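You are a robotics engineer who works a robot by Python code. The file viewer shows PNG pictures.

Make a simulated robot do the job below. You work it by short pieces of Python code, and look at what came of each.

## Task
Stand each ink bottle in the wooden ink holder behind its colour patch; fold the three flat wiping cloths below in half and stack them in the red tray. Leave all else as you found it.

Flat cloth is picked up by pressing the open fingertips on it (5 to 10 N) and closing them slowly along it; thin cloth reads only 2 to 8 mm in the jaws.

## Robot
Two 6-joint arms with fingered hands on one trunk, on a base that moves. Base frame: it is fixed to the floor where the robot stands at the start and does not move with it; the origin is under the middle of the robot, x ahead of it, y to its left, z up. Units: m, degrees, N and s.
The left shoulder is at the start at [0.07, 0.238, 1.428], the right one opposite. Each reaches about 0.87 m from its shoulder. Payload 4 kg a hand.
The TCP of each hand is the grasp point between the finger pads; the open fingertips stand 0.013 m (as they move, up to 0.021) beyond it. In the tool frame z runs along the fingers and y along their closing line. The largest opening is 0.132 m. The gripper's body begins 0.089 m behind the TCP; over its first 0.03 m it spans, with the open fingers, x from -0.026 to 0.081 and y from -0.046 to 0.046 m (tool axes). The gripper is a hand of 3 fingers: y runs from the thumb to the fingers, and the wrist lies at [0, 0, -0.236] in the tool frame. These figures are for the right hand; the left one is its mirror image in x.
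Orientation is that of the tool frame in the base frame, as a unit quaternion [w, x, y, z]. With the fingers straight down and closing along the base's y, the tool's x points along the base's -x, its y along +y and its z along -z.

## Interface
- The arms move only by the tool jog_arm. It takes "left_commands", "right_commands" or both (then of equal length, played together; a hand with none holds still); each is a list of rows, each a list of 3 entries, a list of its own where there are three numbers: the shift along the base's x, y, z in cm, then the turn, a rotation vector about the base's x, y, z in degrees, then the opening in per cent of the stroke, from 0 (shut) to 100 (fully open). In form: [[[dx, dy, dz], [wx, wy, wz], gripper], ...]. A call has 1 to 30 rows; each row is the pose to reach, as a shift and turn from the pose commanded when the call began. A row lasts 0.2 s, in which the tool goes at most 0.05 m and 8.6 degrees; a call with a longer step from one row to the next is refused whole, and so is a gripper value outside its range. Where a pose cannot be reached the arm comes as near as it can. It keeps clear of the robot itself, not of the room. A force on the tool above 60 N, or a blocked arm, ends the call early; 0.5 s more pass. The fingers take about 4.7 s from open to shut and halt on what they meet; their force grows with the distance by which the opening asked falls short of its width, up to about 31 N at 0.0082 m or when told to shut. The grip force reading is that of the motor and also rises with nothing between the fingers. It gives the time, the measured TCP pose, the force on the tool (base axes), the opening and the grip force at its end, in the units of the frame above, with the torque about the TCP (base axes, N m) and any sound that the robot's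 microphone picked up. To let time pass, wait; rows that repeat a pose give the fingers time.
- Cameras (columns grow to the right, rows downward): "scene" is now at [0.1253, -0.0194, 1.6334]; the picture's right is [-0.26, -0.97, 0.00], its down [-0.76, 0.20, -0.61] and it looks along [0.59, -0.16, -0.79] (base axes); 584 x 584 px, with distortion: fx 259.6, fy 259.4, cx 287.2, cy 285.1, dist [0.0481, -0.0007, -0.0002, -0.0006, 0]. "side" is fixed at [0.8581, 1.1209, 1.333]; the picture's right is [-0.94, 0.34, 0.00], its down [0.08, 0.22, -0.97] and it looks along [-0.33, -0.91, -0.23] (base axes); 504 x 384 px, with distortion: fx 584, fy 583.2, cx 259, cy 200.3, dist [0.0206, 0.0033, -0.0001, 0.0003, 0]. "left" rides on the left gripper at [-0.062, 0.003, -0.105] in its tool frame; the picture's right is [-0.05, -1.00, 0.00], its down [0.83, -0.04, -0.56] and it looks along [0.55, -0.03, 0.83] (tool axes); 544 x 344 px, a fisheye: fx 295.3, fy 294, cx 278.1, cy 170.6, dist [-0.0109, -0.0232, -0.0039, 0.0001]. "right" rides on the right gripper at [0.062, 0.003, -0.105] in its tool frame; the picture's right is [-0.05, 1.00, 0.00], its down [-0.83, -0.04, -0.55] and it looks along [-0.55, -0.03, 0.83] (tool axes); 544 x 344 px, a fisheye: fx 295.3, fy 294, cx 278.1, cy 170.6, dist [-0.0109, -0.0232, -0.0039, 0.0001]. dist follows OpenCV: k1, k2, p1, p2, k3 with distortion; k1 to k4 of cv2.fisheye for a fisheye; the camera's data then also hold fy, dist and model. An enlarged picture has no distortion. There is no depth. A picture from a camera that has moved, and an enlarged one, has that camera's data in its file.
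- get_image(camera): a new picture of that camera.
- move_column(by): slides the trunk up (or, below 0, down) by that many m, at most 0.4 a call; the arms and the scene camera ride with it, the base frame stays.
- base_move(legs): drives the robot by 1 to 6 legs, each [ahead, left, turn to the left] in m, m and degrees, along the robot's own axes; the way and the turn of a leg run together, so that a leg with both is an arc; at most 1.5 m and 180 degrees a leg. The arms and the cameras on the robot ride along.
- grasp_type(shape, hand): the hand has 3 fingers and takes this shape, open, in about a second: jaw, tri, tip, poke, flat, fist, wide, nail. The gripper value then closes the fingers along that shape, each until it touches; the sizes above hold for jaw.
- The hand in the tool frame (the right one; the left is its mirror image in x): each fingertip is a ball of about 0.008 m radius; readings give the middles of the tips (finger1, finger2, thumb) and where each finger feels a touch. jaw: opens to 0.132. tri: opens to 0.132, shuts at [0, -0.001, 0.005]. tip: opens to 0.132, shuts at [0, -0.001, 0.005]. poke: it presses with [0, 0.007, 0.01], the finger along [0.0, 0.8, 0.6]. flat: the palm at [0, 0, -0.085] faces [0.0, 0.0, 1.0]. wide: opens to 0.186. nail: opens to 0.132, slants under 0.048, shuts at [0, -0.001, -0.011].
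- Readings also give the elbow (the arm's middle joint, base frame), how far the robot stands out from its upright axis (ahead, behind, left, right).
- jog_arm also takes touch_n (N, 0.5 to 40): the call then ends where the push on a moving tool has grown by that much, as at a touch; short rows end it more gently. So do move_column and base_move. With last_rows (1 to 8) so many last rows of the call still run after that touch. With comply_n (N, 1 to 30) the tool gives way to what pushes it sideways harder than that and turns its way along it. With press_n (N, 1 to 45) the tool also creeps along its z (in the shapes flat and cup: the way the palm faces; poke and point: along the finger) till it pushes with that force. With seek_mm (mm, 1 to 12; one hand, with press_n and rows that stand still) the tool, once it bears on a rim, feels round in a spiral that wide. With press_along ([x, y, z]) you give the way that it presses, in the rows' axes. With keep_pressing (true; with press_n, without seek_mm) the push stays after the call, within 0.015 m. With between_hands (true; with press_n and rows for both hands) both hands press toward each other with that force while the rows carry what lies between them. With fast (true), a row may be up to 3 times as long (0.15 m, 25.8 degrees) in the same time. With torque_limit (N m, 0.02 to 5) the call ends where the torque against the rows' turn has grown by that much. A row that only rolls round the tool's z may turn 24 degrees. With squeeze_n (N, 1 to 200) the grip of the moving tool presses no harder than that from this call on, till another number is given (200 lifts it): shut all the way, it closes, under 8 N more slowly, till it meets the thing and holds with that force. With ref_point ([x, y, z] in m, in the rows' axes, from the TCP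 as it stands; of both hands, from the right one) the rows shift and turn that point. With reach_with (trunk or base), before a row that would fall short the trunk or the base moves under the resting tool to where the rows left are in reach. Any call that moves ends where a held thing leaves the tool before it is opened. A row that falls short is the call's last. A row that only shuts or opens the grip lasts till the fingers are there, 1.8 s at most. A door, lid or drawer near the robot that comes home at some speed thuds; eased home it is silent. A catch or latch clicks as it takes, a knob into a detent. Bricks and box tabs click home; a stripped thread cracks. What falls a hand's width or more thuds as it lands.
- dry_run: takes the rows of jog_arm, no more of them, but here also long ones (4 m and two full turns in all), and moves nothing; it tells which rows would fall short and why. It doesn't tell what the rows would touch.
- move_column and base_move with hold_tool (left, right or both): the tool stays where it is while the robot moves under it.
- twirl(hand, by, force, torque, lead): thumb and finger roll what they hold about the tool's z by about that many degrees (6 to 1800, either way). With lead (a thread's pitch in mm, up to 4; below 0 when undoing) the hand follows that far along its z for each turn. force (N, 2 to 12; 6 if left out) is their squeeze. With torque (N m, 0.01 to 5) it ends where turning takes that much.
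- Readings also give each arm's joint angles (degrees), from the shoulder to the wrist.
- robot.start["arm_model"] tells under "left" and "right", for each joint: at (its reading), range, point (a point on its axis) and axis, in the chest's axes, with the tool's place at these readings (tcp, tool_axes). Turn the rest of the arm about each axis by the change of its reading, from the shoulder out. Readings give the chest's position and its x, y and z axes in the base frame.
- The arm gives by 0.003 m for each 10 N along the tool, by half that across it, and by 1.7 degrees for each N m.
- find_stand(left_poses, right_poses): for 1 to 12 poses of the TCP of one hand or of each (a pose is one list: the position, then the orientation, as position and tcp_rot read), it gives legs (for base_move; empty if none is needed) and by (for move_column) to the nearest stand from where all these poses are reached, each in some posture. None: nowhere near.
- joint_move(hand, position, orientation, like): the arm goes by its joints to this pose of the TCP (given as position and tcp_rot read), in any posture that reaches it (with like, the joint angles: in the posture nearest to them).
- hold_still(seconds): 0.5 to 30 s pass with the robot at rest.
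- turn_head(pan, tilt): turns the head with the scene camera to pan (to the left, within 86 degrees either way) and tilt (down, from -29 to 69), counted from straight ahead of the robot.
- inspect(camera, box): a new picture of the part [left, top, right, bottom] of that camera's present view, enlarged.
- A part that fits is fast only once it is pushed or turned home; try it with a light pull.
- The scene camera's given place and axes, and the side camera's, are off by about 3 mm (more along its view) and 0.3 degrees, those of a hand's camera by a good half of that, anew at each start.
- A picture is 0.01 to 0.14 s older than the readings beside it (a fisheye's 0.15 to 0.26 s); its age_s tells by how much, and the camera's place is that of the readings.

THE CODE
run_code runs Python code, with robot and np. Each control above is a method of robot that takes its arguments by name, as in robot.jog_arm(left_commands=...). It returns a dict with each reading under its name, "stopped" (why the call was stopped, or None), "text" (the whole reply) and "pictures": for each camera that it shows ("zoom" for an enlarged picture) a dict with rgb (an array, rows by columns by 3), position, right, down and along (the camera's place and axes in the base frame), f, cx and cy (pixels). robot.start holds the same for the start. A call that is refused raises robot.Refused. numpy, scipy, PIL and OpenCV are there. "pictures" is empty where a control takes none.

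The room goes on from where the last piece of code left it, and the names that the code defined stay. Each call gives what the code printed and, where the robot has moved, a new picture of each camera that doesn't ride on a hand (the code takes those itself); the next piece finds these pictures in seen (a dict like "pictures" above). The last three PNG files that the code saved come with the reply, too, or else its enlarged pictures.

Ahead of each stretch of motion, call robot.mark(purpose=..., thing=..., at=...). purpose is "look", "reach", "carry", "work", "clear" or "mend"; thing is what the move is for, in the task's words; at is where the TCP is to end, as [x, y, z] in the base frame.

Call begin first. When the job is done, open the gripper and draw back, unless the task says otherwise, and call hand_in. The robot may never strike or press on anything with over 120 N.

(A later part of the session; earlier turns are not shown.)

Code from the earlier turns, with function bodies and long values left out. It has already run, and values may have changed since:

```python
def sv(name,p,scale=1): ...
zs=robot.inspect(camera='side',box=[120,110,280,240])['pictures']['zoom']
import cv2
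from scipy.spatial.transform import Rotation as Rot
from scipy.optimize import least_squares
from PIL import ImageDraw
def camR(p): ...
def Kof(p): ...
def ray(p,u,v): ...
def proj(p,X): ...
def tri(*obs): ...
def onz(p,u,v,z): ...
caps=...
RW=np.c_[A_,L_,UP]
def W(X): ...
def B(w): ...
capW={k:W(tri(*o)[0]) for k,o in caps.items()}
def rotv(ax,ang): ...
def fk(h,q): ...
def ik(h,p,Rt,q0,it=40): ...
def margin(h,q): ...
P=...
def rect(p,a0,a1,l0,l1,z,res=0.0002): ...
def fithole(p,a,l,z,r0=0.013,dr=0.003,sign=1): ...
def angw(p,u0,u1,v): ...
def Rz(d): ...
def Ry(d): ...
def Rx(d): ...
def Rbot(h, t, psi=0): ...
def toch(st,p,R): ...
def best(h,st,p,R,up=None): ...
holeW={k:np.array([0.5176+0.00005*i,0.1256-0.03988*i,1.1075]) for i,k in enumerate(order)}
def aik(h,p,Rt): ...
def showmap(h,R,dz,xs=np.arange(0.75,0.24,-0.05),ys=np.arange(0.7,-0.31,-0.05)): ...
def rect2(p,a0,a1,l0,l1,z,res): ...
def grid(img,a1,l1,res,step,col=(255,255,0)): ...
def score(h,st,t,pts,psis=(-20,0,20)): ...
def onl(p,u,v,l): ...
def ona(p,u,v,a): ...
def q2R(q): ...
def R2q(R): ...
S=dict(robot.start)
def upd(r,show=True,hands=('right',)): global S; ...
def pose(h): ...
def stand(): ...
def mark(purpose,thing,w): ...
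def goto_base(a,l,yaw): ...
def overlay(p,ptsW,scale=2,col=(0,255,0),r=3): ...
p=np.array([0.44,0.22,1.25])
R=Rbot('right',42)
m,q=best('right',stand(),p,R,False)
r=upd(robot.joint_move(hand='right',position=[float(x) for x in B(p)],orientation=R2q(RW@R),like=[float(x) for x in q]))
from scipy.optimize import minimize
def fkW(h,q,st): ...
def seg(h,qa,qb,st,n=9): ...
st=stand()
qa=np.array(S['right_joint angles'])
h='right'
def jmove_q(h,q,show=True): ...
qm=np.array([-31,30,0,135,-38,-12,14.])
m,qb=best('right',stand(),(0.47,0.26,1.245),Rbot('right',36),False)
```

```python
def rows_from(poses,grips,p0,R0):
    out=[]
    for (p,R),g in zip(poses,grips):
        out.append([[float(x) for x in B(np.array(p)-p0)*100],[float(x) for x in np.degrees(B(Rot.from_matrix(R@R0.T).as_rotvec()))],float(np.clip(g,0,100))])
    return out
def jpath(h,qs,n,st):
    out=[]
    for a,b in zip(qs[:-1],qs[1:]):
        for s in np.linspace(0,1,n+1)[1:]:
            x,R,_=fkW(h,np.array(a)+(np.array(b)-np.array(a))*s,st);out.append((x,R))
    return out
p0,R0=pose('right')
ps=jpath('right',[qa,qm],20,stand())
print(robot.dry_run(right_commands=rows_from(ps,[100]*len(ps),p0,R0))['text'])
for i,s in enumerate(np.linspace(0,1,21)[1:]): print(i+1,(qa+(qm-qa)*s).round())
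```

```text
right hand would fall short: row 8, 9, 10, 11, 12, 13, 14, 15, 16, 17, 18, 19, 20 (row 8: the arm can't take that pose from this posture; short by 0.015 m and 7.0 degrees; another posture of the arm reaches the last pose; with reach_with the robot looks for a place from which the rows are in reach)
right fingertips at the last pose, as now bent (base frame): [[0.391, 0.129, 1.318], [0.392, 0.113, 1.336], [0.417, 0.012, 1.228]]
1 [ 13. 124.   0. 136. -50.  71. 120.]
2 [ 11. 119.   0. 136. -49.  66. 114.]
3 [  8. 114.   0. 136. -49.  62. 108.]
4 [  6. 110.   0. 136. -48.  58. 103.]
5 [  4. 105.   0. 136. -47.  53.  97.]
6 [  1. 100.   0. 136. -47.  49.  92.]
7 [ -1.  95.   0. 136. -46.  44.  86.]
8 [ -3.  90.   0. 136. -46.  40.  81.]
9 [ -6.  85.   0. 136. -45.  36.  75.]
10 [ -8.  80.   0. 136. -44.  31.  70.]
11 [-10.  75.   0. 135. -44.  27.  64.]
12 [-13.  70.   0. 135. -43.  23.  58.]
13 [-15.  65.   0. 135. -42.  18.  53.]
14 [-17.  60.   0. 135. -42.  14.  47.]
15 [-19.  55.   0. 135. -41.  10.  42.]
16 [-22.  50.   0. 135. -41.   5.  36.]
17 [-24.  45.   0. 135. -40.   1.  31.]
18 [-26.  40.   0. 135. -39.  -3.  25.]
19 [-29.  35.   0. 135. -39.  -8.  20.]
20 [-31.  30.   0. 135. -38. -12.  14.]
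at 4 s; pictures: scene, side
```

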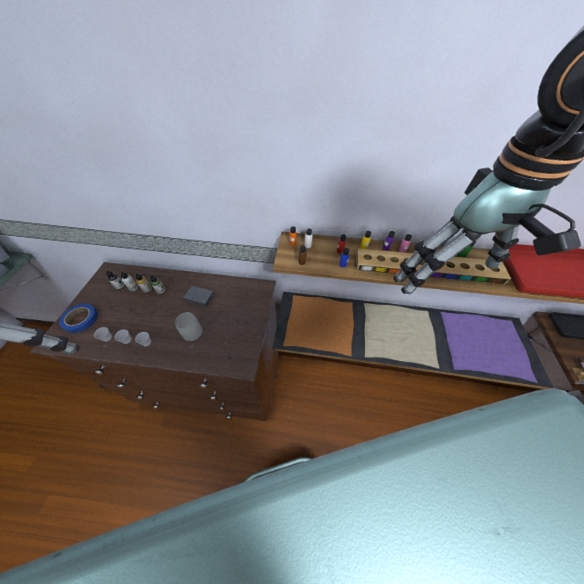

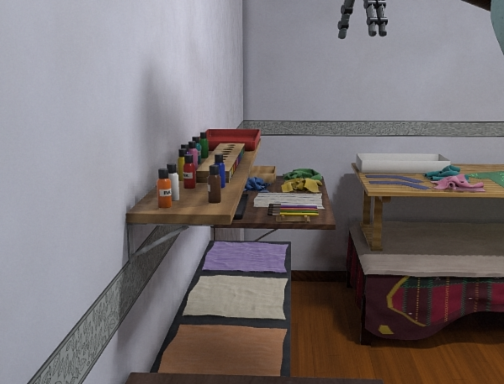

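```python
for qm in ([-10,70,0,132,-43,25,60],[-5,70,0,122,-45,35,75],[-15,65,0,115,-50,25,70]):
    qm=np.array(qm,float)
    X,*o=seg('right',qa,qm,stand());print(qm,np.round(o,3));print(X.T.round(3))
    try:
        jmove_q('right',qm);break
    except robot.Refused as e: print('refused',e)
```

```text
[-10.  70.   0. 132. -43.  25.  60.] [0.042 0.02  0.25  1.721]
[[0.214 0.216 0.216 0.217 0.22  0.227 0.238 0.254 0.274]
 [0.085 0.126 0.166 0.203 0.236 0.262 0.282 0.294 0.299]
 [1.393 1.375 1.363 1.359 1.361 1.366 1.372 1.378 1.38 ]]
t 7.1 stopped None
  right W [0.2758 0.2996 1.3784] F [-0.4 -0.1  0.2] w 0.132 gf 0.1 q [-9.6, 70.1, 0.0, 131.8, -42.9, 25.4, 60.3]
at 7 s; pictures: scene, side
```

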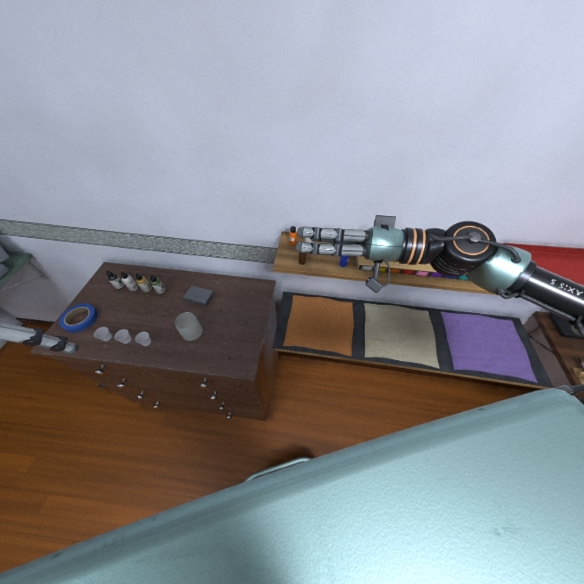

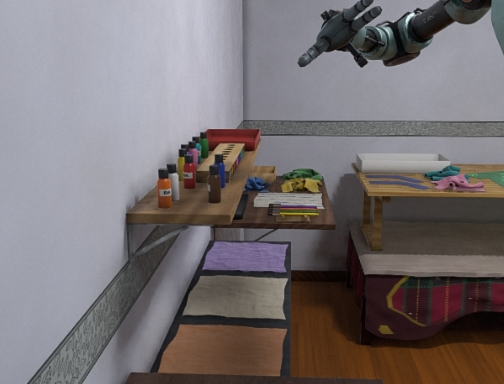

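```python
zh=robot.inspect(camera='scene',box=[280,190,520,310])
def resample(fn,maxd=0.04,maxr=7.5,ease=True,N=200,nmin=1):
    ss=np.linspace(0,1,N+1);ps=[fn(s) for s in ss]
    c=[0]
    for (a,Ra),(b,Rb) in zip(ps[:-1],ps[1:]):
        c.append(c[-1]+max(np.linalg.norm(b-a)/maxd,np.degrees(Rot.from_matrix(Rb@Ra.T).magnitude())/maxr,1e-6))
    c=np.array(c);tot=c[-1]
    n=max(nmin,int(np.ceil(tot+(1.4 if ease else 0))))
    w=np.ones(n)
    if ease and n>=3: w[0]=0.55;w[-1]=0.3;w[-2]=0.75
    t=np.cumsum(w)/w.sum()*tot
    return [fn(np.interp(x,c,ss)) for x in t]
st=stand();qa=np.array(S['right_joint angles'])
pe=capW['white']+[-0.012,0,0.035];m,qb=best('right',st,pe,Rbot('right',20),False);print(m,qb)
def bez(P,s):
    P=[np.array(p,float) for p in P]
    while len(P)>1:P=[a+(b-a)*s for a,b in zip(P[:-1],P[1:])]
    return P[0]
def cost(v):
    Pq=[qa,np.insert(v[:6],2,0),np.insert(v[6:],2,0),qb];qs=[bez(Pq,s) for s in np.linspace(0,1,15)]
    o=[fkW('right',q,st) for q in qs];X=np.array([a[0] for a in o])
    rot=sum(Rot.from_matrix(o[i+1][1]@o[i][1].T).magnitude() for i in range(14))
    line=X[0]+(X[-1]-X[0])*np.linspace(0,1,15)[:,None]
    return ((X-line)**2).sum()*3+0.1*rot+0.05*sum(max(0,6-margin('right',q)) for q in qs)+1e-5*(np.diff(qs,axis=0)**2).sum()*3+5*np.maximum(0,pe[2]-X[:,2]).sum()
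v0=np.r_[np.delete(qa+(qb-qa)/3,2),np.delete(qa+(qb-qa)*2/3,2)]
s=minimize(cost,v0,method='BFGS',options=dict(maxiter=40,eps=0.05,gtol=1e-5));Pq=[qa,np.insert(s.x[:6],2,0),np.insert(s.x[6:],2,0),qb]
for u in np.linspace(0,1,11): print(bez(Pq,u).round(),fkW('right',bez(Pq,u),st)[0])
ps=resample(lambda u:fkW('right',bez(Pq,u),st)[:2],maxr=8.0);print(len(ps))
p0,R0=pose('right')
rows=rows_from(ps,np.interp(np.arange(len(ps)),[-1,len(ps)-4],[100,27]),p0,R0)
print(robot.dry_run(right_commands=rows)['text'])
```

```text
20.81819394815888 [ 52.4017  -2.1818   0.      59.5758  -9.5281 -93.5972 -67.564 ]
[-10.  70.   0. 132. -43.  25.  60.] [0.2742 0.2987 1.3802]
[-12.  51.   0. 132. -37.  18.  47.] [0.2998 0.298  1.4009]
[-12.  34.   0. 130. -31.  10.  35.] [0.3479 0.2772 1.4067]
[-10.  20.   0. 126. -26.   0.  22.] [0.4008 0.2547 1.3879]
[ -5.   7.   0. 122. -21. -11.   9.] [0.4479 0.2511 1.349 ]
[  1.  -3.   0. 115. -17. -23.  -4.] [0.4845 0.2785 1.303 ]
[ 10. -10.   0. 107. -14. -35. -17.] [0.5083 0.3328 1.2626]
[ 19. -14.   0.  98. -11. -49. -29.] [0.52   0.3931 1.2318]
[ 30. -14.   0.  87. -10. -63. -42.] [0.5265 0.4286 1.207 ]
[ 41. -10.   0.  74.  -9. -78. -55.] [0.5395 0.4086 1.1874]
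[ 52.  -2.   0.  60. -10. -94. -68.] [0.5593 0.3144 1.1852]
25
right hand would fall short: row 14, 15, 16, 17, 18, 19, 20 (row 14: the arm would meet the robot's body; short by 0.023 m and 5.0 degrees; another posture of the arm reaches the last pose; with reach_with the robot looks for a place from which the rows are in reach)
right fingertips at the last pose, as now bent (base frame): [[0.656, 0.143, 1.177], [0.676, 0.134, 1.186], [0.608, 0.001, 1.183]]
at 7 s; pictures: scene, side, 031_zoom.png
```

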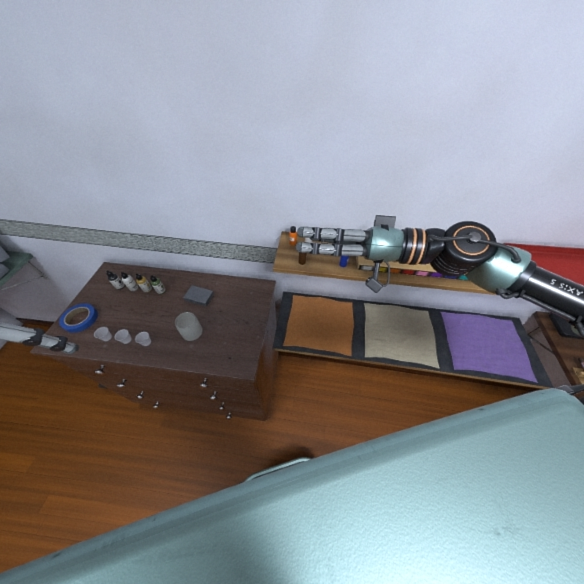

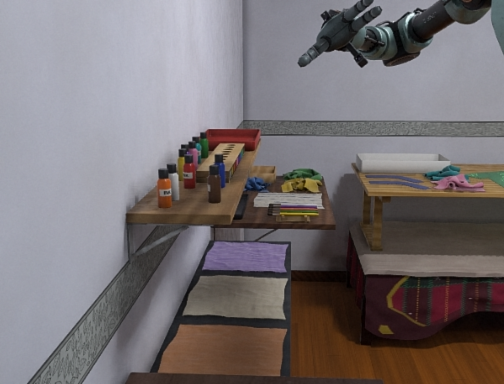

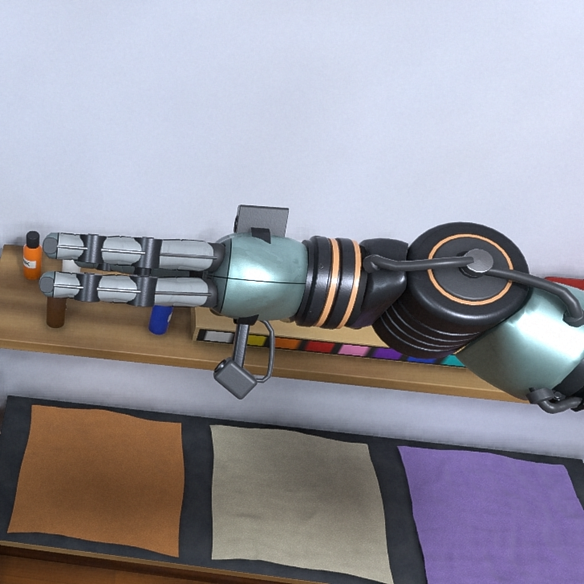

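```python
def cost2(v):
    Pq=[qa,np.insert(v[:6],2,0),np.insert(v[6:],2,0),qb];qs=[bez(Pq,s) for s in np.linspace(0,1,15)]
    return cost(v)+0.01*sum(max(0,np.interp(q[0],[20,52],[8,-3])-q[1])**2 for q in qs)
s=minimize(cost2,v0,method='BFGS',options=dict(maxiter=60,eps=0.05,gtol=1e-5));Pq=[qa,np.insert(s.x[:6],2,0),np.insert(s.x[6:],2,0),qb]
for u in np.linspace(0,1,11): print(bez(Pq,u).round(),fkW('right',bez(Pq,u),st)[0])
ps=resample(lambda u:fkW('right',bez(Pq,u),st)[:2],maxr=7.8);print(len(ps))
rows=rows_from(ps,np.interp(np.arange(len(ps)),[-1,len(ps)-4],[100,28]),p0,R0)
d=robot.dry_run(right_commands=rows);print(d)
```

```text
[-10.  70.   0. 132. -43.  25.  60.] [0.2742 0.2987 1.3802]
[-17.  53.   0. 132. -30.  18.  44.] [0.2884 0.2948 1.3804]
[-20.  41.   0. 133. -17.   9.  29.] [0.3194 0.275  1.3724]
[-21.  31.   0. 133.  -5.  -0.  14.] [0.3526 0.2563 1.3515]
[-18.  24.   0. 131.   6. -11.   1.] [0.383  0.2506 1.3233]
[-12.  19.   0. 128.  15. -23. -12.] [0.4128 0.2601 1.2942]
[ -3.  15.   0. 122.  20. -36. -24.] [0.4465 0.2791 1.2665]
[  8.  11.   0. 113.  21. -49. -35.] [0.487  0.2996 1.2395]
[ 21.   8.   0. 100.  17. -63. -46.] [0.5305 0.3146 1.2122]
[ 36.   3.   0.  82.   7. -78. -57.] [0.5622 0.3206 1.1884]
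[ 52.  -2.   0.  60. -10. -94. -68.] [0.5593 0.3144 1.1852]
23
{'stopped': None, 'text': 'every row is in reach\nright fingertips at the last pose, as now bent (base frame): [[0.656, 0.143, 1.177], [0.676, 0.134, 1.186], [0.608, 0.001, 1.183]]', 'every row is in reach': '', 'right fingertips at the last pose, as now bent (base frame)': [[0.656, 0.143, 1.177], [0.676, 0.134, 1.186], [0.608, 0.001, 1.183]], 'pictures': {}}
at 7 s; pictures: scene, side
```

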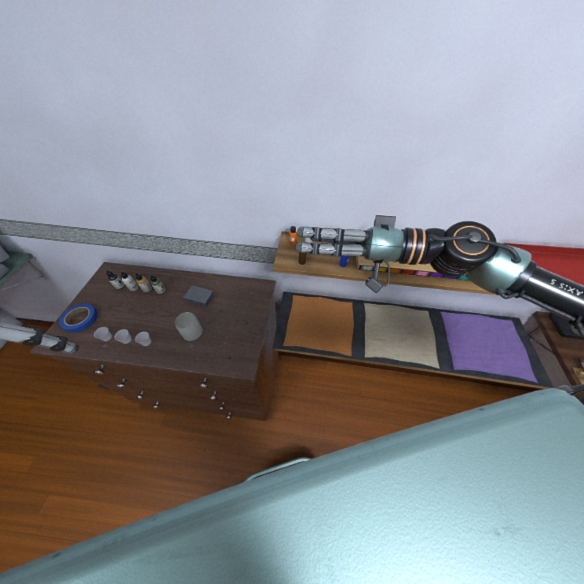

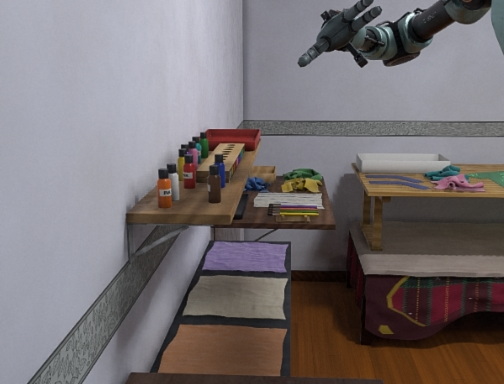

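```python
mark('reach','white ink bottle',capW['white']-[0,0,0.0075])
r=upd(robot.jog_arm(right_commands=rows));print(S['right_fingertips'],stand())
p,R=pose('right');print(p-pe,np.degrees(Rot.from_matrix(R@Rbot('right',20).T).as_rotvec()))
P=robot.get_image(camera='right')['pictures']['right']
overlay(P,list(capW.values())+list(holeW.values())).save('a.png')
def zoomat(cam,P,w,half,aspect=1.0):
    u,v=proj(P,B(w));H,Wd=P['rgb'].shape[:2]
    box=[max(0,int(u-half*aspect)),max(0,int(v-half)),min(Wd,int(u+half*aspect)),min(H,int(v+half))]
    return robot.inspect(camera=cam,box=box)['pictures']['zoom']
zz=zoomat('right',P,capW['white'],70,1.58);overlay(zz,[capW['white'],capW['white']-[0,0,0.068],capW['orange'],capW['brown']]).save('b.png')
```

```text
t 13.0 stopped None
  right W [0.5577 0.3141 1.186 ] F [-0.3 -0.2  0.2] w 0.0367 gf 0.0 q [51.6, -2.2, 0.0, 61.8, -9.8, -94.8, -67.8]
[[0.0121, 0.0267, 0.0044], [-0.0118, 0.0263, 0.0055], [-0.0006, -0.0274, 0.0038]] (np.float64(-0.19865516580092896), np.float64(0.2650493823811054), np.float64(23.063025332044184), np.float64(1.4869))
[-0.001  -0.0002  0.0018] [-0.2312 -0.1443 -0.117 ]
at 13 s; pictures: scene, side, a.png, b.png
```

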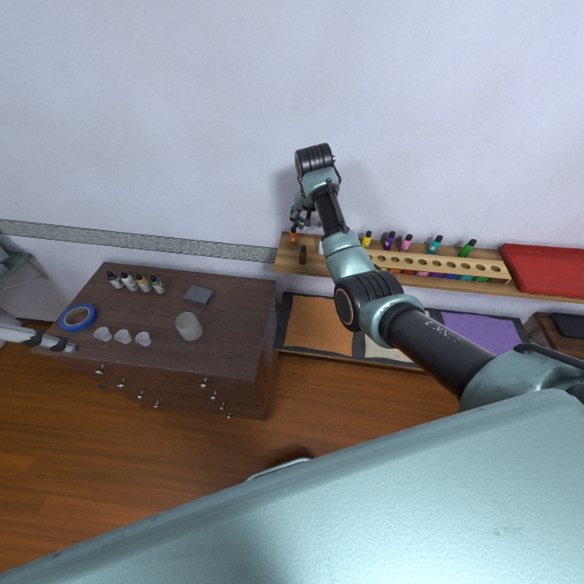

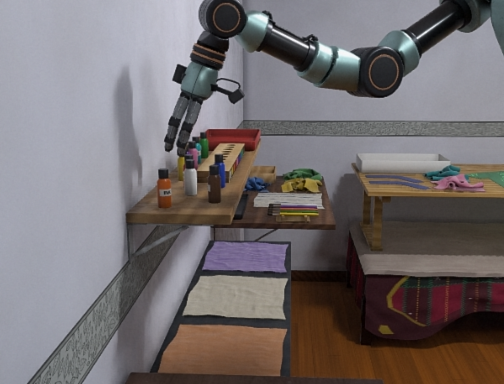

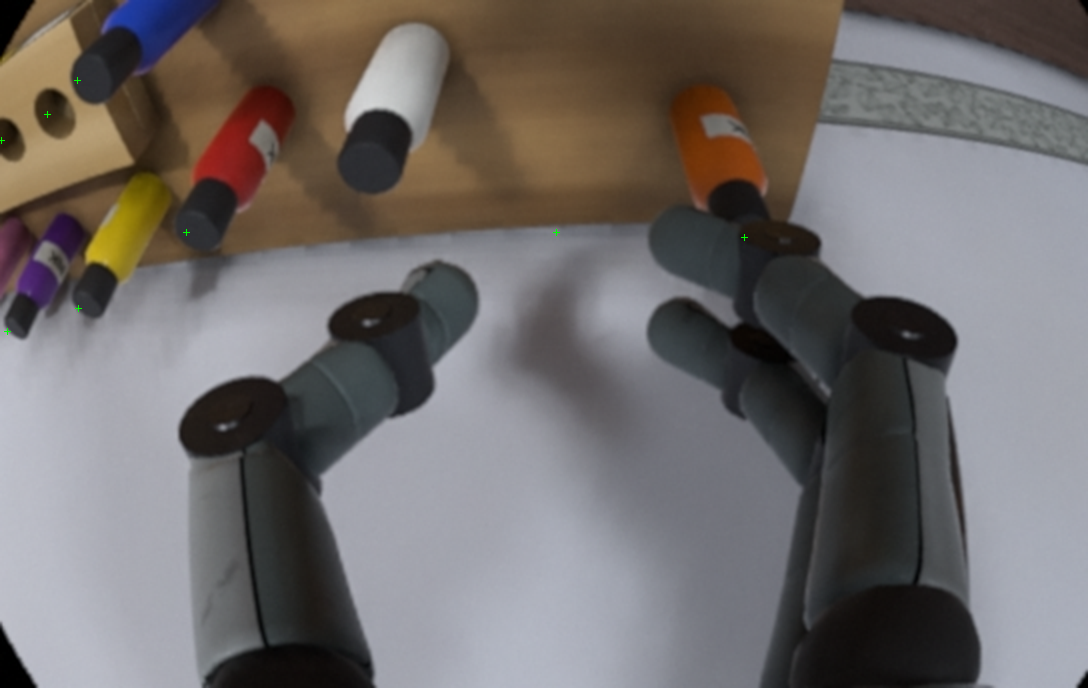

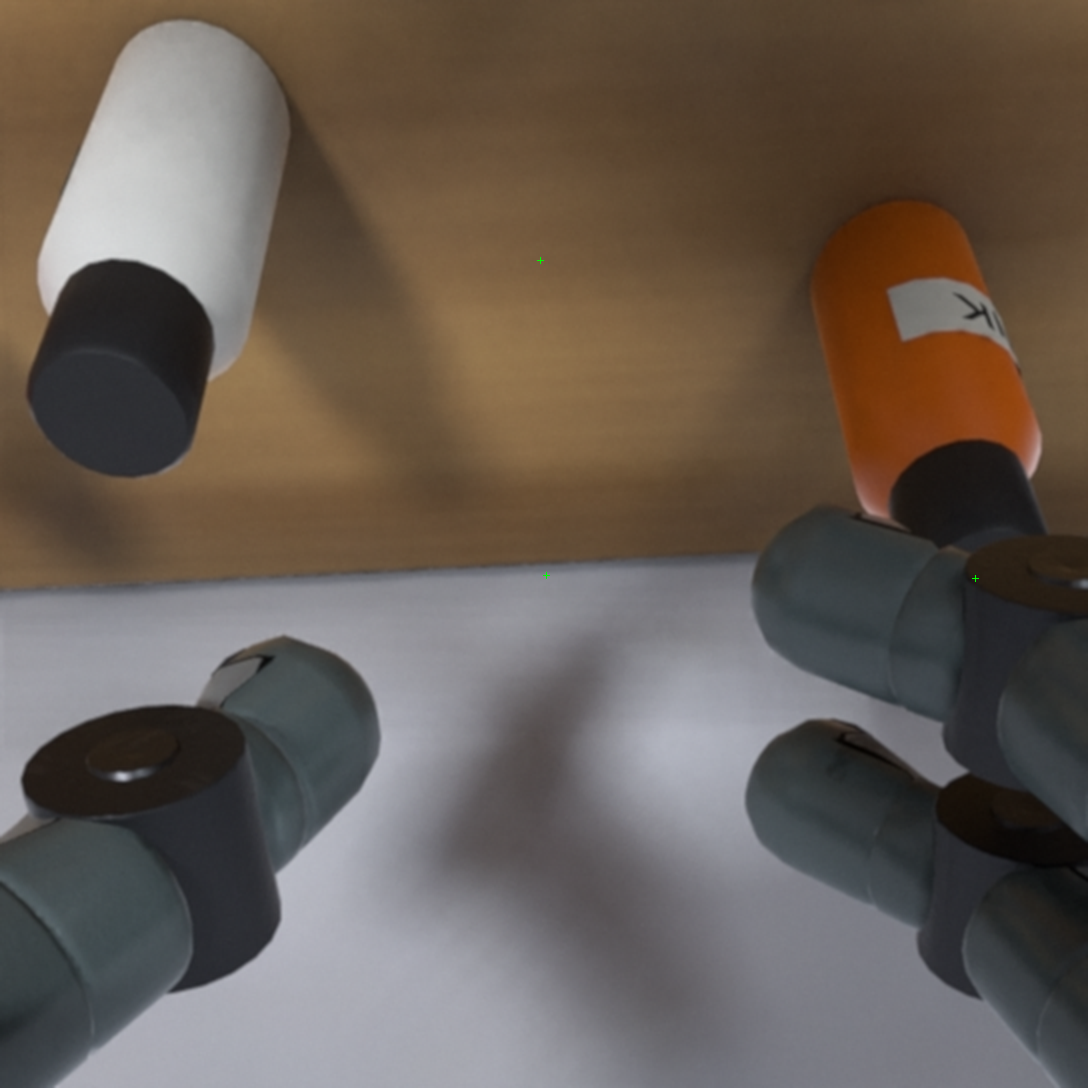

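```python
zs2=robot.inspect(camera='side',box=[120,110,280,240])['pictures']['zoom']
im=overlay(zs2,list(capW.values()));im.save('a.png')
zsc=robot.inspect(camera='scene',box=[340,210,520,300])['pictures']['zoom']
overlay(zsc,list(capW.values())+list(holeW.values())).save('b.png')
print(r['text'])
for n,(u,v) in dict(white=(368,168),red=(198,230),blue=(92,78),yellow=(88,300),purple=(18,325)).items():
    print(n,W(onz(P,u/2-.25,v/2-.25,1.1495)),capW[n])
```

```text
t: 13.0
left_position: [0.3274, 0.6825, 1.2684]
left_tcp_rot: [-0.001, 0.0, 1.0, -0.002]
left_wrist_force: [0.0, 0.0, -0.1]
left_moment: [-0.01, 0.0, -0.01]
left_width: 0.132
left_grasp_force: 0.1
left_shape: jaw
left_fingertips: [[-0.0113, 0.0739, 0.0046], [0.0127, 0.0737, 0.0045], [0.0004, -0.0755, 0.0037]]
left_joint angles: [-18.9, 135.8, 0.0, 122.2, -58.5, 50.3, -61.4]
left_elbow: [0.089, 0.782, 1.695]
right_position: [0.6361, 0.0712, 1.186]
right_tcp_rot: [0.171, 0.197, 0.965, -0.037]
right_wrist_force: [-0.4, -0.1, 0.2]
right_moment: [0.02, -0.04, 0.02]
right_width: 0.0367
right_grasp_force: 0.0
right_shape: jaw
right_fingertips: [[0.0121, 0.0267, 0.0044], [-0.0118, 0.0263, 0.0055], [-0.0006, -0.0274, 0.0038]]
right_joint angles: [51.6, -2.2, 0.0, 61.8, -9.8, -94.8, -67.8]
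right_elbow: [0.256, 0.096, 1.312]
right joints allow a turn about the tool's z of: [240.0, -100.0]
trunk travel left (down, up): [-0.934, 0.006]
robot x, y, heading: [-0.084, 0.3194, -0.2]
stands out: [0.76, 0.25, 0.54, 0.31]
chest position: [-0.0793, 0.3216, 1.4869]
chest axes: [[1.0, 0.0011, -0.003], [-0.0011, 1.0, -0.0008], [0.003, 0.0008, 1.0]]
head pan, tilt: [-14.9, 52.0]
white [0.5444 0.27   1.1495] [0.5707 0.3143 1.1492]
red [0.557  0.2112 1.1495] [0.5573 0.2066 1.1495]
blue [0.4991 0.2018 1.1495] [0.4976 0.1967 1.1499]
yellow [0.5806 0.1387 1.1495] [0.5835 0.1299 1.1502]
purple [0.5897 0.0712 1.1495] [0.5922 0.0576 1.1502]
at 13 s; pictures: a.png, b.png
```

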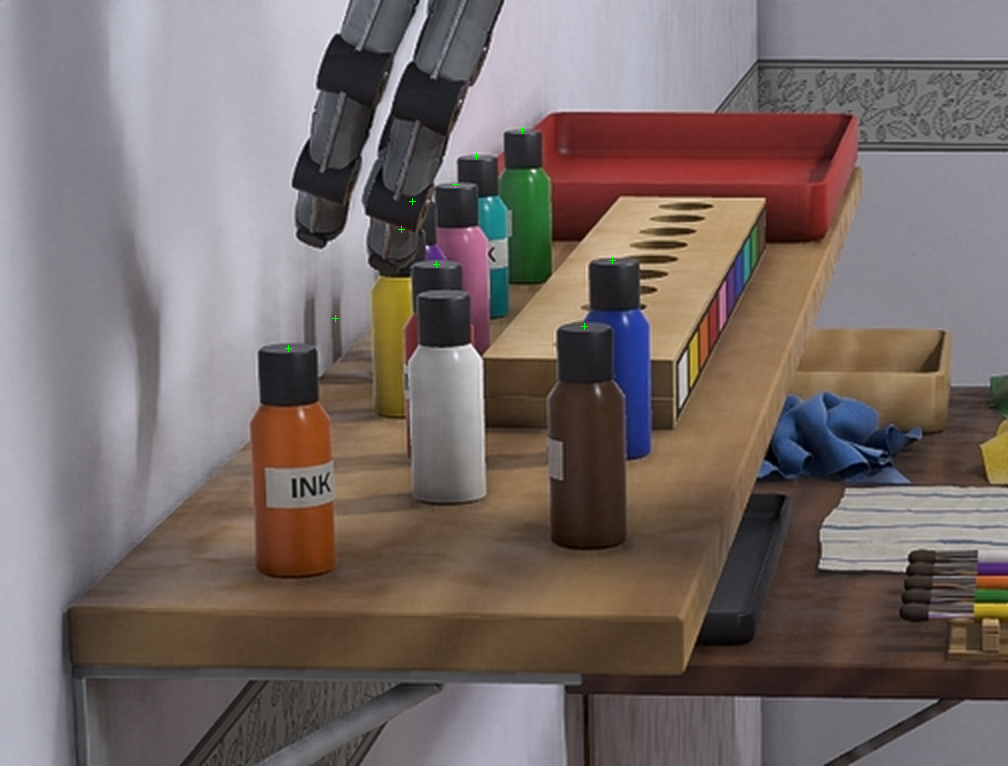

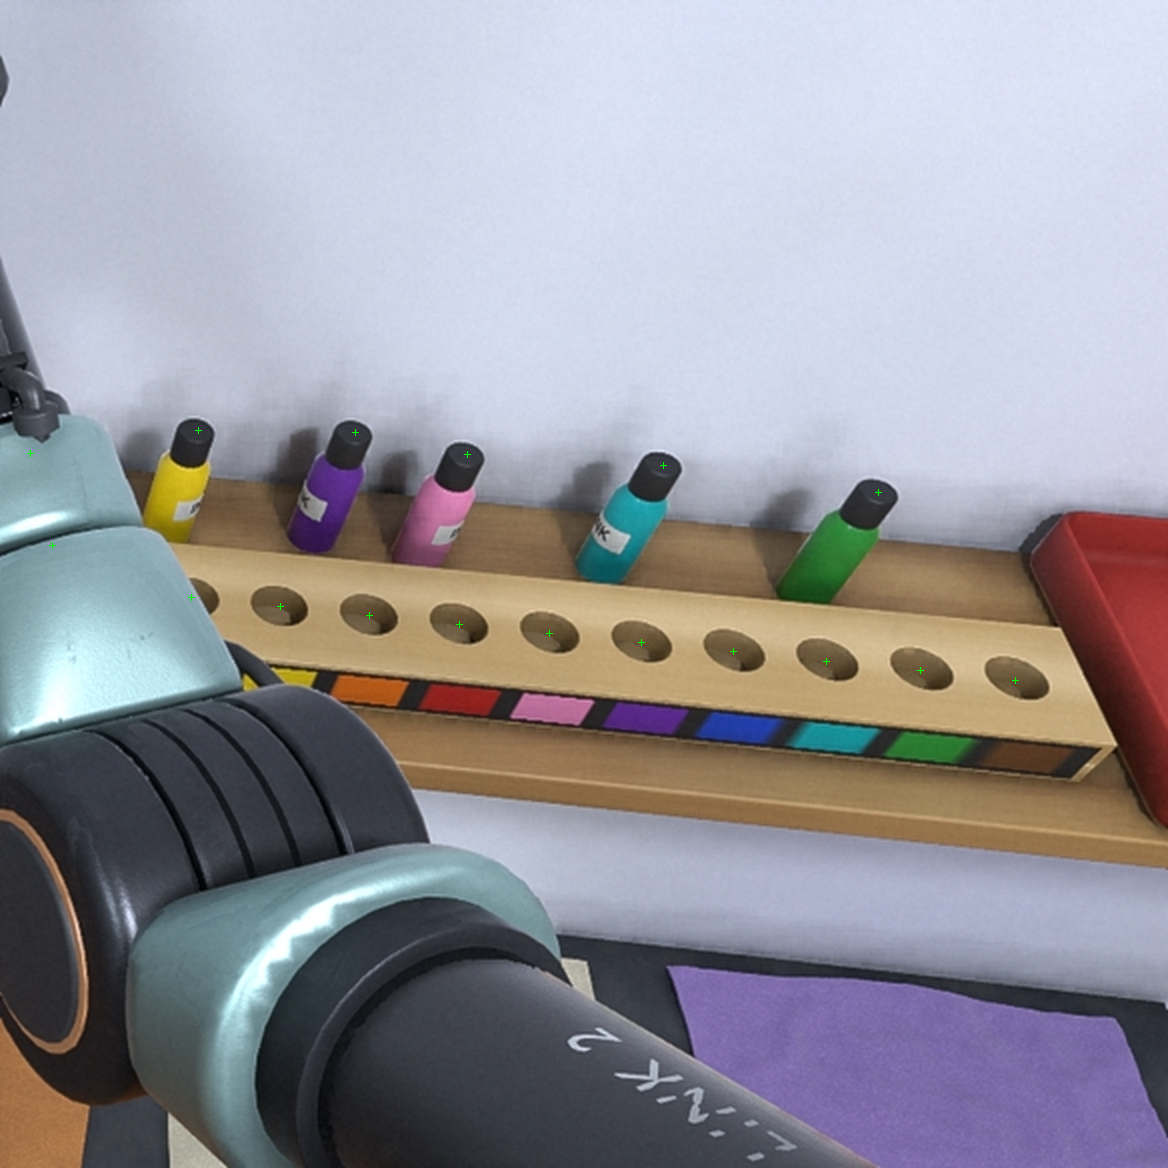

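```python
RB,RC=0.0121,0.0088
BODY=[(RB-0.0008,0),(RB,0.0008),(RB,0.0445),(RC,0.0505)];CAP=[(RC,0.0505),(RC,0.0660),(RC-0.0008,0.0668)]
TT=np.linspace(0,2*np.pi,48,endpoint=False)
def hull(p,x,prof):
    R=Rot.from_rotvec([x[3],x[4],0]).as_matrix()
    X=np.vstack([np.c_[r*np.cos(TT),r*np.sin(TT),np.full(48,z)] for r,z in prof])@R.T+x[:3]
    uv=proj(p,X@RW.T);i=cv2.convexHull(uv.astype(np.float32),returnPoints=False)[:,0];return uv[i]
def sdist(H,Q):
    E=np.roll(H,-1,0)-H;n=np.c_[E[:,1],-E[:,0]];n/=np.linalg.norm(n,axis=1)[:,None]+1e-12
    if ((H.mean(0)-H)*n).sum(1).mean()>0:n=-n
    D=np.einsum('qek,ek->qe',Q[:,None]-H[None],n);return D.max(1),n[D.argmax(1)]
def samp(H,n):
    Hc=np.vstack([H,H[:1]]);s=np.r_[0,np.cumsum(np.linalg.norm(np.diff(Hc,axis=0),axis=1))];t=np.linspace(0,s[-1],n,endpoint=False)
    return np.c_[np.interp(t,s,Hc[:,0]),np.interp(t,s,Hc[:,1])]
def edges(p,Q,N,rng):
    if '_f' not in p: p['_f']=cv2.GaussianBlur(np.sqrt(p['rgb'].astype(np.float32)*255),(0,0),0.8)
    t=np.linspace(-rng,rng,41);U=(Q[:,None]+N[:,None]*t[None,:,None]).astype(np.float32)
    v=cv2.remap(p['_f'],U[...,0],U[...,1],cv2.INTER_CUBIC,borderMode=cv2.BORDER_REPLICATE)
    g=np.linalg.norm(np.gradient(v,axis=1),axis=2)/(t[1]-t[0]);g=cv2.blur(g,(3,1))
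    i=(g*np.exp(-0.5*(t/rng/0.9)**2)).argmax(1);H,Wd=p['rgb'].shape[:2]
    ok=(i>1)&(i<39)&(g[np.arange(len(i)),i]>1.2)&(Q[:,0]>3)&(Q[:,0]<Wd-3)&(Q[:,1]>3)&(Q[:,1]<H-3)
    return Q+N*t[i][:,None],ok
def fitbottle(ps,x0,free=(0,1,2),rngs=(0.003,0.002,0.001,0.0007),usecap=True,prior=None,mask=None):
    x=np.array(x0,float);free=list(free)
    for rg in rngs:
        obs=[]
        for p in ps:
            sc=p['f']/np.linalg.norm(B(x[:3]+[0,0,0.03])-p['position']);Hb,Hc=hull(p,x,BODY),hull(p,x,CAP)
            for H,prof,n in ((Hb,BODY,120),(Hc,CAP,60))[:2 if usecap else 1]:
                Q=samp(H,n)
                if prof is BODY: Q=Q[sdist(Hc,Q)[0]>0.0015*sc]
                if mask is not None: Q=Q[mask(p,Q)]
                if not len(Q): continue
                E,ok=edges(p,Q,sdist(H,Q)[1],max(rg*sc,2.0));obs.append((p,prof,E[ok],sc))
        def f(v,raw=False):
            y=x.copy();y[free]=v
            r=np.concatenate([sdist(hull(p,y,prof),E)[0]/sc*1000 for p,prof,E,sc in obs if len(E)])
            if prior is not None and not raw: r=np.r_[r,prior(y)]
            return r
        s=least_squares(f,x[free],loss='cauchy',f_scale=max(0.15,rg*150),x_scale=np.array([1e-3]*3+[0.02]*2)[free],diff_step=None);x[free]=s.x
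    r=f(s.x,True);return x,round(float(np.median(np.abs(r))),3),int((np.abs(r)<0.3).sum())
def drawb(im,p,x,scale=2,col=(0,255,0)):
    d=ImageDraw.Draw(im)
    for prof in (BODY,CAP):
        for u,v in (samp(hull(p,x,prof),70)+0.5)*scale-0.5: d.ellipse([u-1,v-1,u+1,v+1],fill=col)
    return im
zw=zoomat('right',P,[0.544,0.27,1.125],60,1.58)
x0=np.array([0.544,0.268,1.080,0,0])
xw,e,n=fitbottle([zw],x0);print('hand',xw,e,n)
print('hand+side',fitbottle([zw,zs2],xw))
im=drawb(overlay(zw,[]),zw,xw);im.save('a.png')
zr=zoomat('right',P,[0.557,0.2066,1.125],50,1.58);print('red hand',fitbottle([zr],[0.557,0.208,1.079,0,0]))
print('orange hand',fitbottle([zz],[0.5745,0.366,1.079,0,0],usecap=False))
botW={}
for k in capW:
    x,e,n=fitbottle([caps[k][0][0],zs] if k in('orange','brown','red','blue','green') else [caps[k][0][0]],np.r_[capW[k][:2],capW[k][2]-0.068,0,0],free=(0,1,2) if k in('orange','brown','red','blue','green') else (0,1));print(k,x[:3],e,n);botW[k]=x
tips=[pose('right')[0]+pose('right')[1]@np.array(t) for t in S['right_fingertips']]
im=overlay(zz,tips);d=ImageDraw.Draw(im)
for t in tips:
    o=B(t)-zz['position'];o/=np.linalg.norm(o);e1=np.cross(o,[0,0,1]);e1/=np.linalg.norm(e1);e2=np.cross(o,e1)
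    for u,v in (proj(zz,B(t)+0.008*(np.outer(np.cos(TT),e1)+np.outer(np.sin(TT),e2)))+.5)*2-.5:d.ellipse([u-1,v-1,u+1,v+1],fill=(0,255,0))
im.save('b.png')
```

```text
hand [0.5475 0.2687 1.0794 0.     0.    ] 0.096 130
hand+side (array([0.5465, 0.2692, 1.0812, 0.    , 0.    ]), 0.27, 151)
red hand (array([0.5621, 0.2056, 1.078 , 0.    , 0.    ]), 0.164, 110)
orange hand (array([0.5796, 0.3689, 1.075 , 0.    , 0.    ]), 0.112, 84)
orange [0.5745 0.3667 1.0825] 0.249 178
white [0.5715 0.3151 1.0812] 0.23 105
brown [0.4906 0.3258 1.0827] 0.241 179
red [0.5579 0.2069 1.0829] 0.379 141
blue [0.4975 0.1969 1.0833] 0.219 191
yellow [0.5847 0.1301 1.0822] 0.19 114
purple [0.5934 0.0579 1.0822] 0.205 112
pink [0.5849 0.0086 1.0826] 0.178 111
teal [ 0.5911 -0.0794  1.0826] 0.179 118
green [ 0.584  -0.1709  1.0844] 0.372 135
at 13 s; pictures: a.png, b.png
```

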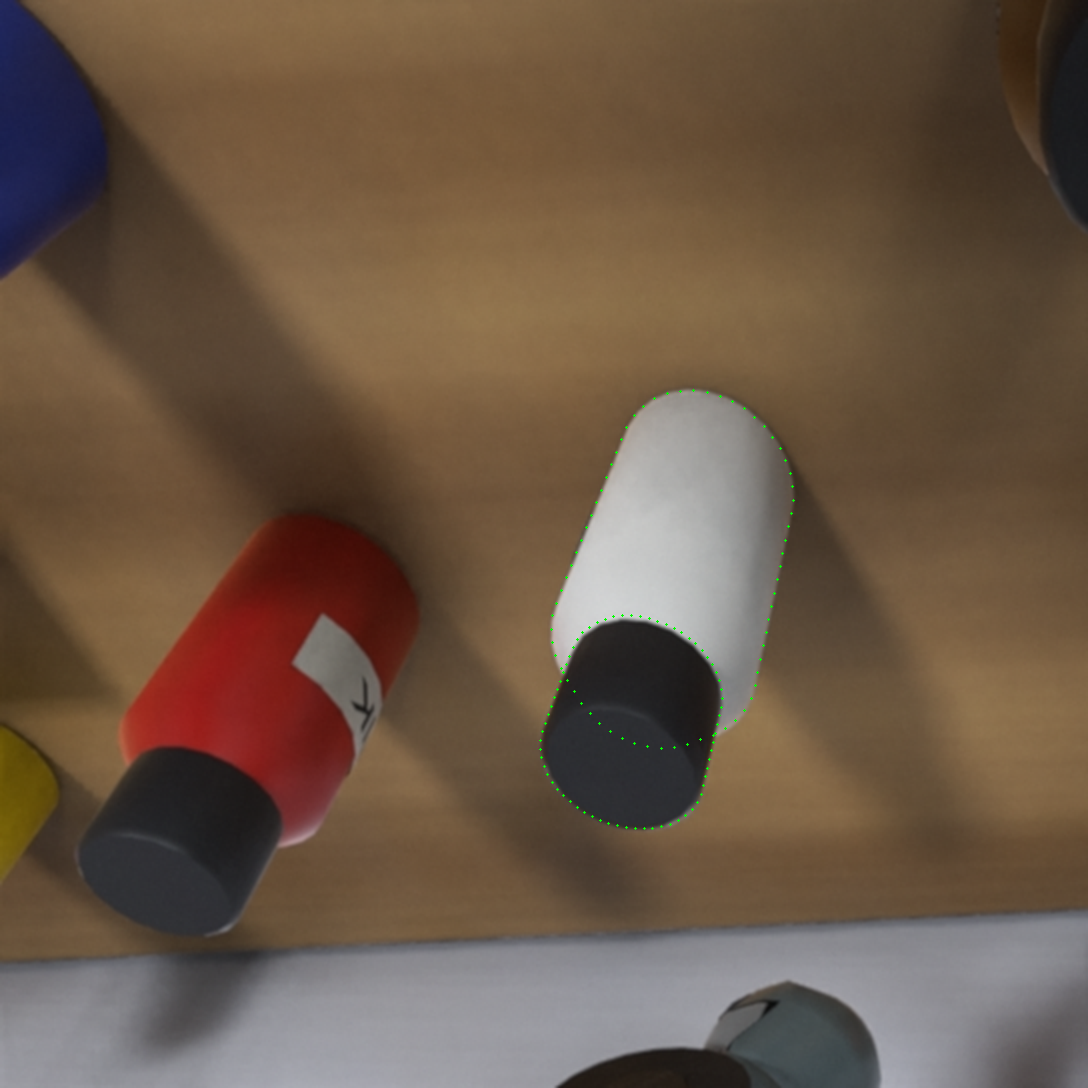

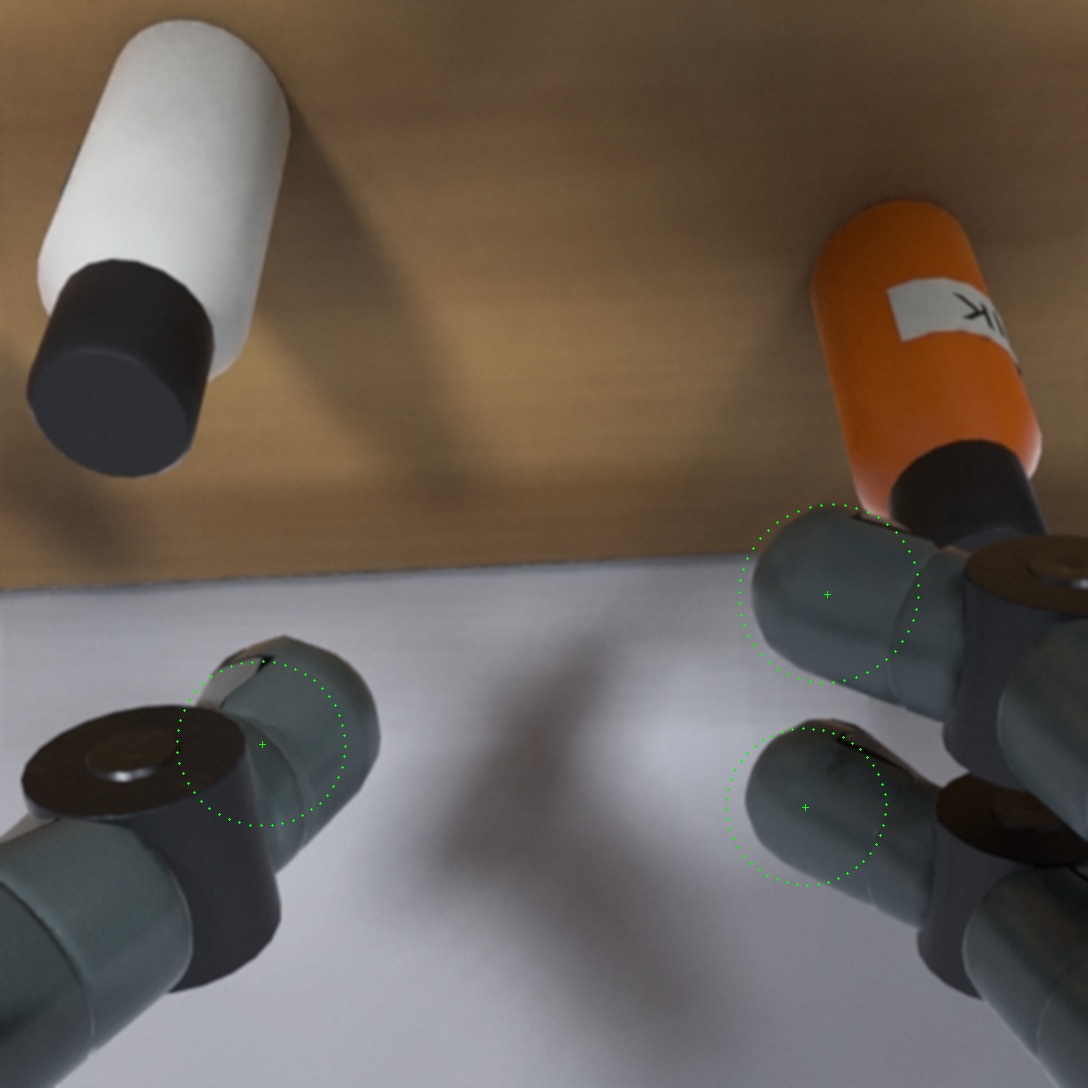

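```python
from scipy.spatial.transform import Slerp
def slerp(Ra,Rb,s): return Rot.from_rotvec(Rot.from_matrix(Rb@Ra.T).as_rotvec()*s).as_matrix()@Ra
def smooth_poly(pts,rad=0.02):
    # polyline with rounded corners -> dense points
    pts=[np.array(p,float) for p in pts];out=[pts[0]]
    for i in range(1,len(pts)-1):
        a,b,c=pts[i-1],pts[i],pts[i+1];la,lc=np.linalg.norm(b-a),np.linalg.norm(c-b)
        rr=rad[i-1] if hasattr(rad,'__len__') else rad
        ra=min(rr,la*(1 if i==1 else 0.5));rc=min(rr,lc*(1 if i==len(pts)-2 else 0.5))
        out+= [bez([b+(a-b)/la*ra,b,b+(c-b)/lc*rc],s) for s in np.linspace(0,1,12)]
    out.append(pts[-1]);out=np.array(out);s=np.r_[0,np.cumsum(np.linalg.norm(np.diff(out,axis=0),axis=1)+1e-9)]
    return out,s
def timed(pts,Ra,Rb,rad=0.02,vmax=0.04,v0=0.012,v1=0.008,acc=0.012,rs=(0.0,1.0)):
    D,s=smooth_poly(pts,rad);Ltot=s[-1];ang=np.degrees(Rot.from_matrix(Rb@Ra.T).magnitude())
    if ang>1: vmax=min(vmax,Ltot*(rs[1]-rs[0])*7.0/ang)
    ss=np.linspace(0,Ltot,300);v=np.minimum(vmax,np.minimum(np.sqrt(v0**2+2*acc*ss),np.sqrt(v1**2+2*acc*(Ltot-ss))))
    T=np.r_[0,np.cumsum(np.diff(ss)/v[1:])];n=max(1,int(np.ceil(T[-1])));sk=np.interp(np.linspace(0,T[-1],n+1)[1:],T,ss)
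    return [(np.array([np.interp(x,s,D[:,k]) for k in range(3)]),slerp(Ra,Rb,np.clip((x/Ltot-rs[0])/(rs[1]-rs[0]),0,1))) for x in sk]
def jog(h,ps,g,dry=True,show=True,**kw):
    p0,R0=pose(h);g=np.broadcast_to(g,(len(ps),));rows=rows_from(ps,g,p0,R0)
    if dry:
        d=robot.dry_run(**{h+'_commands':rows})
        if 'every row is in reach' not in d['text']: raise RuntimeError(d['text'])
    r=upd(robot.jog_arm(**{h+'_commands':rows},**kw),show,(h,))
    if show:
        p,R=pose(h);print('   err mm',((p-ps[-1][0])*1000).round(1),'deg',np.degrees(Rot.from_matrix(R@ps[-1][1].T).as_rotvec()).round(2),'rows',len(rows))
    return r
ZG=1.139
def grasp_tcp(a,l,R): return np.array([a,l,ZG])-R@np.array([0,0.0017,0.005])
Rg=Rbot('right',20);g=grasp_tcp(0.5468,0.2672,Rg);p0,R0=pose('right')
mark('reach','white ink bottle',g)
ps=timed([p0,g+[-0.002,0,0.040],g],R0,Rg,rad=0.016,vmax=0.02)
jog('right',ps,28)
def look(w,half=60,cam='right'):
    P=robot.get_image(camera=cam)['pictures'][cam];return P,zoomat(cam,P,w,half,1.58 if cam in('right','left') else 1)
P,zw=look([0.5468,0.2672,1.125],75)
x,e,n=fitbottle([zw],xw,usecap=False);print(x,e,n)
drawb(overlay(zw,[]),zw,x).save('a.png')
zs3=robot.inspect(camera='side',box=[150,130,235,210])['pictures']['zoom'];sv('b.png',zs3,2)
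```

```text
t 14.4 stopped None
  right W [0.5449 0.2643 1.1438] F [-0.4  0.1  0.3] w 0.0367 gf 0.1 q [42.4, 2.7, 0.0, 70.7, -5.5, -94.3, -69.7]
   err mm [-0.2 -1.2  0.1] deg [-0.12 -0.12 -0.1 ] rows 5
[0.5475 0.2694 1.079  0.     0.    ] 0.07 93
at 14 s; pictures: scene, side, a.png, b.png
```

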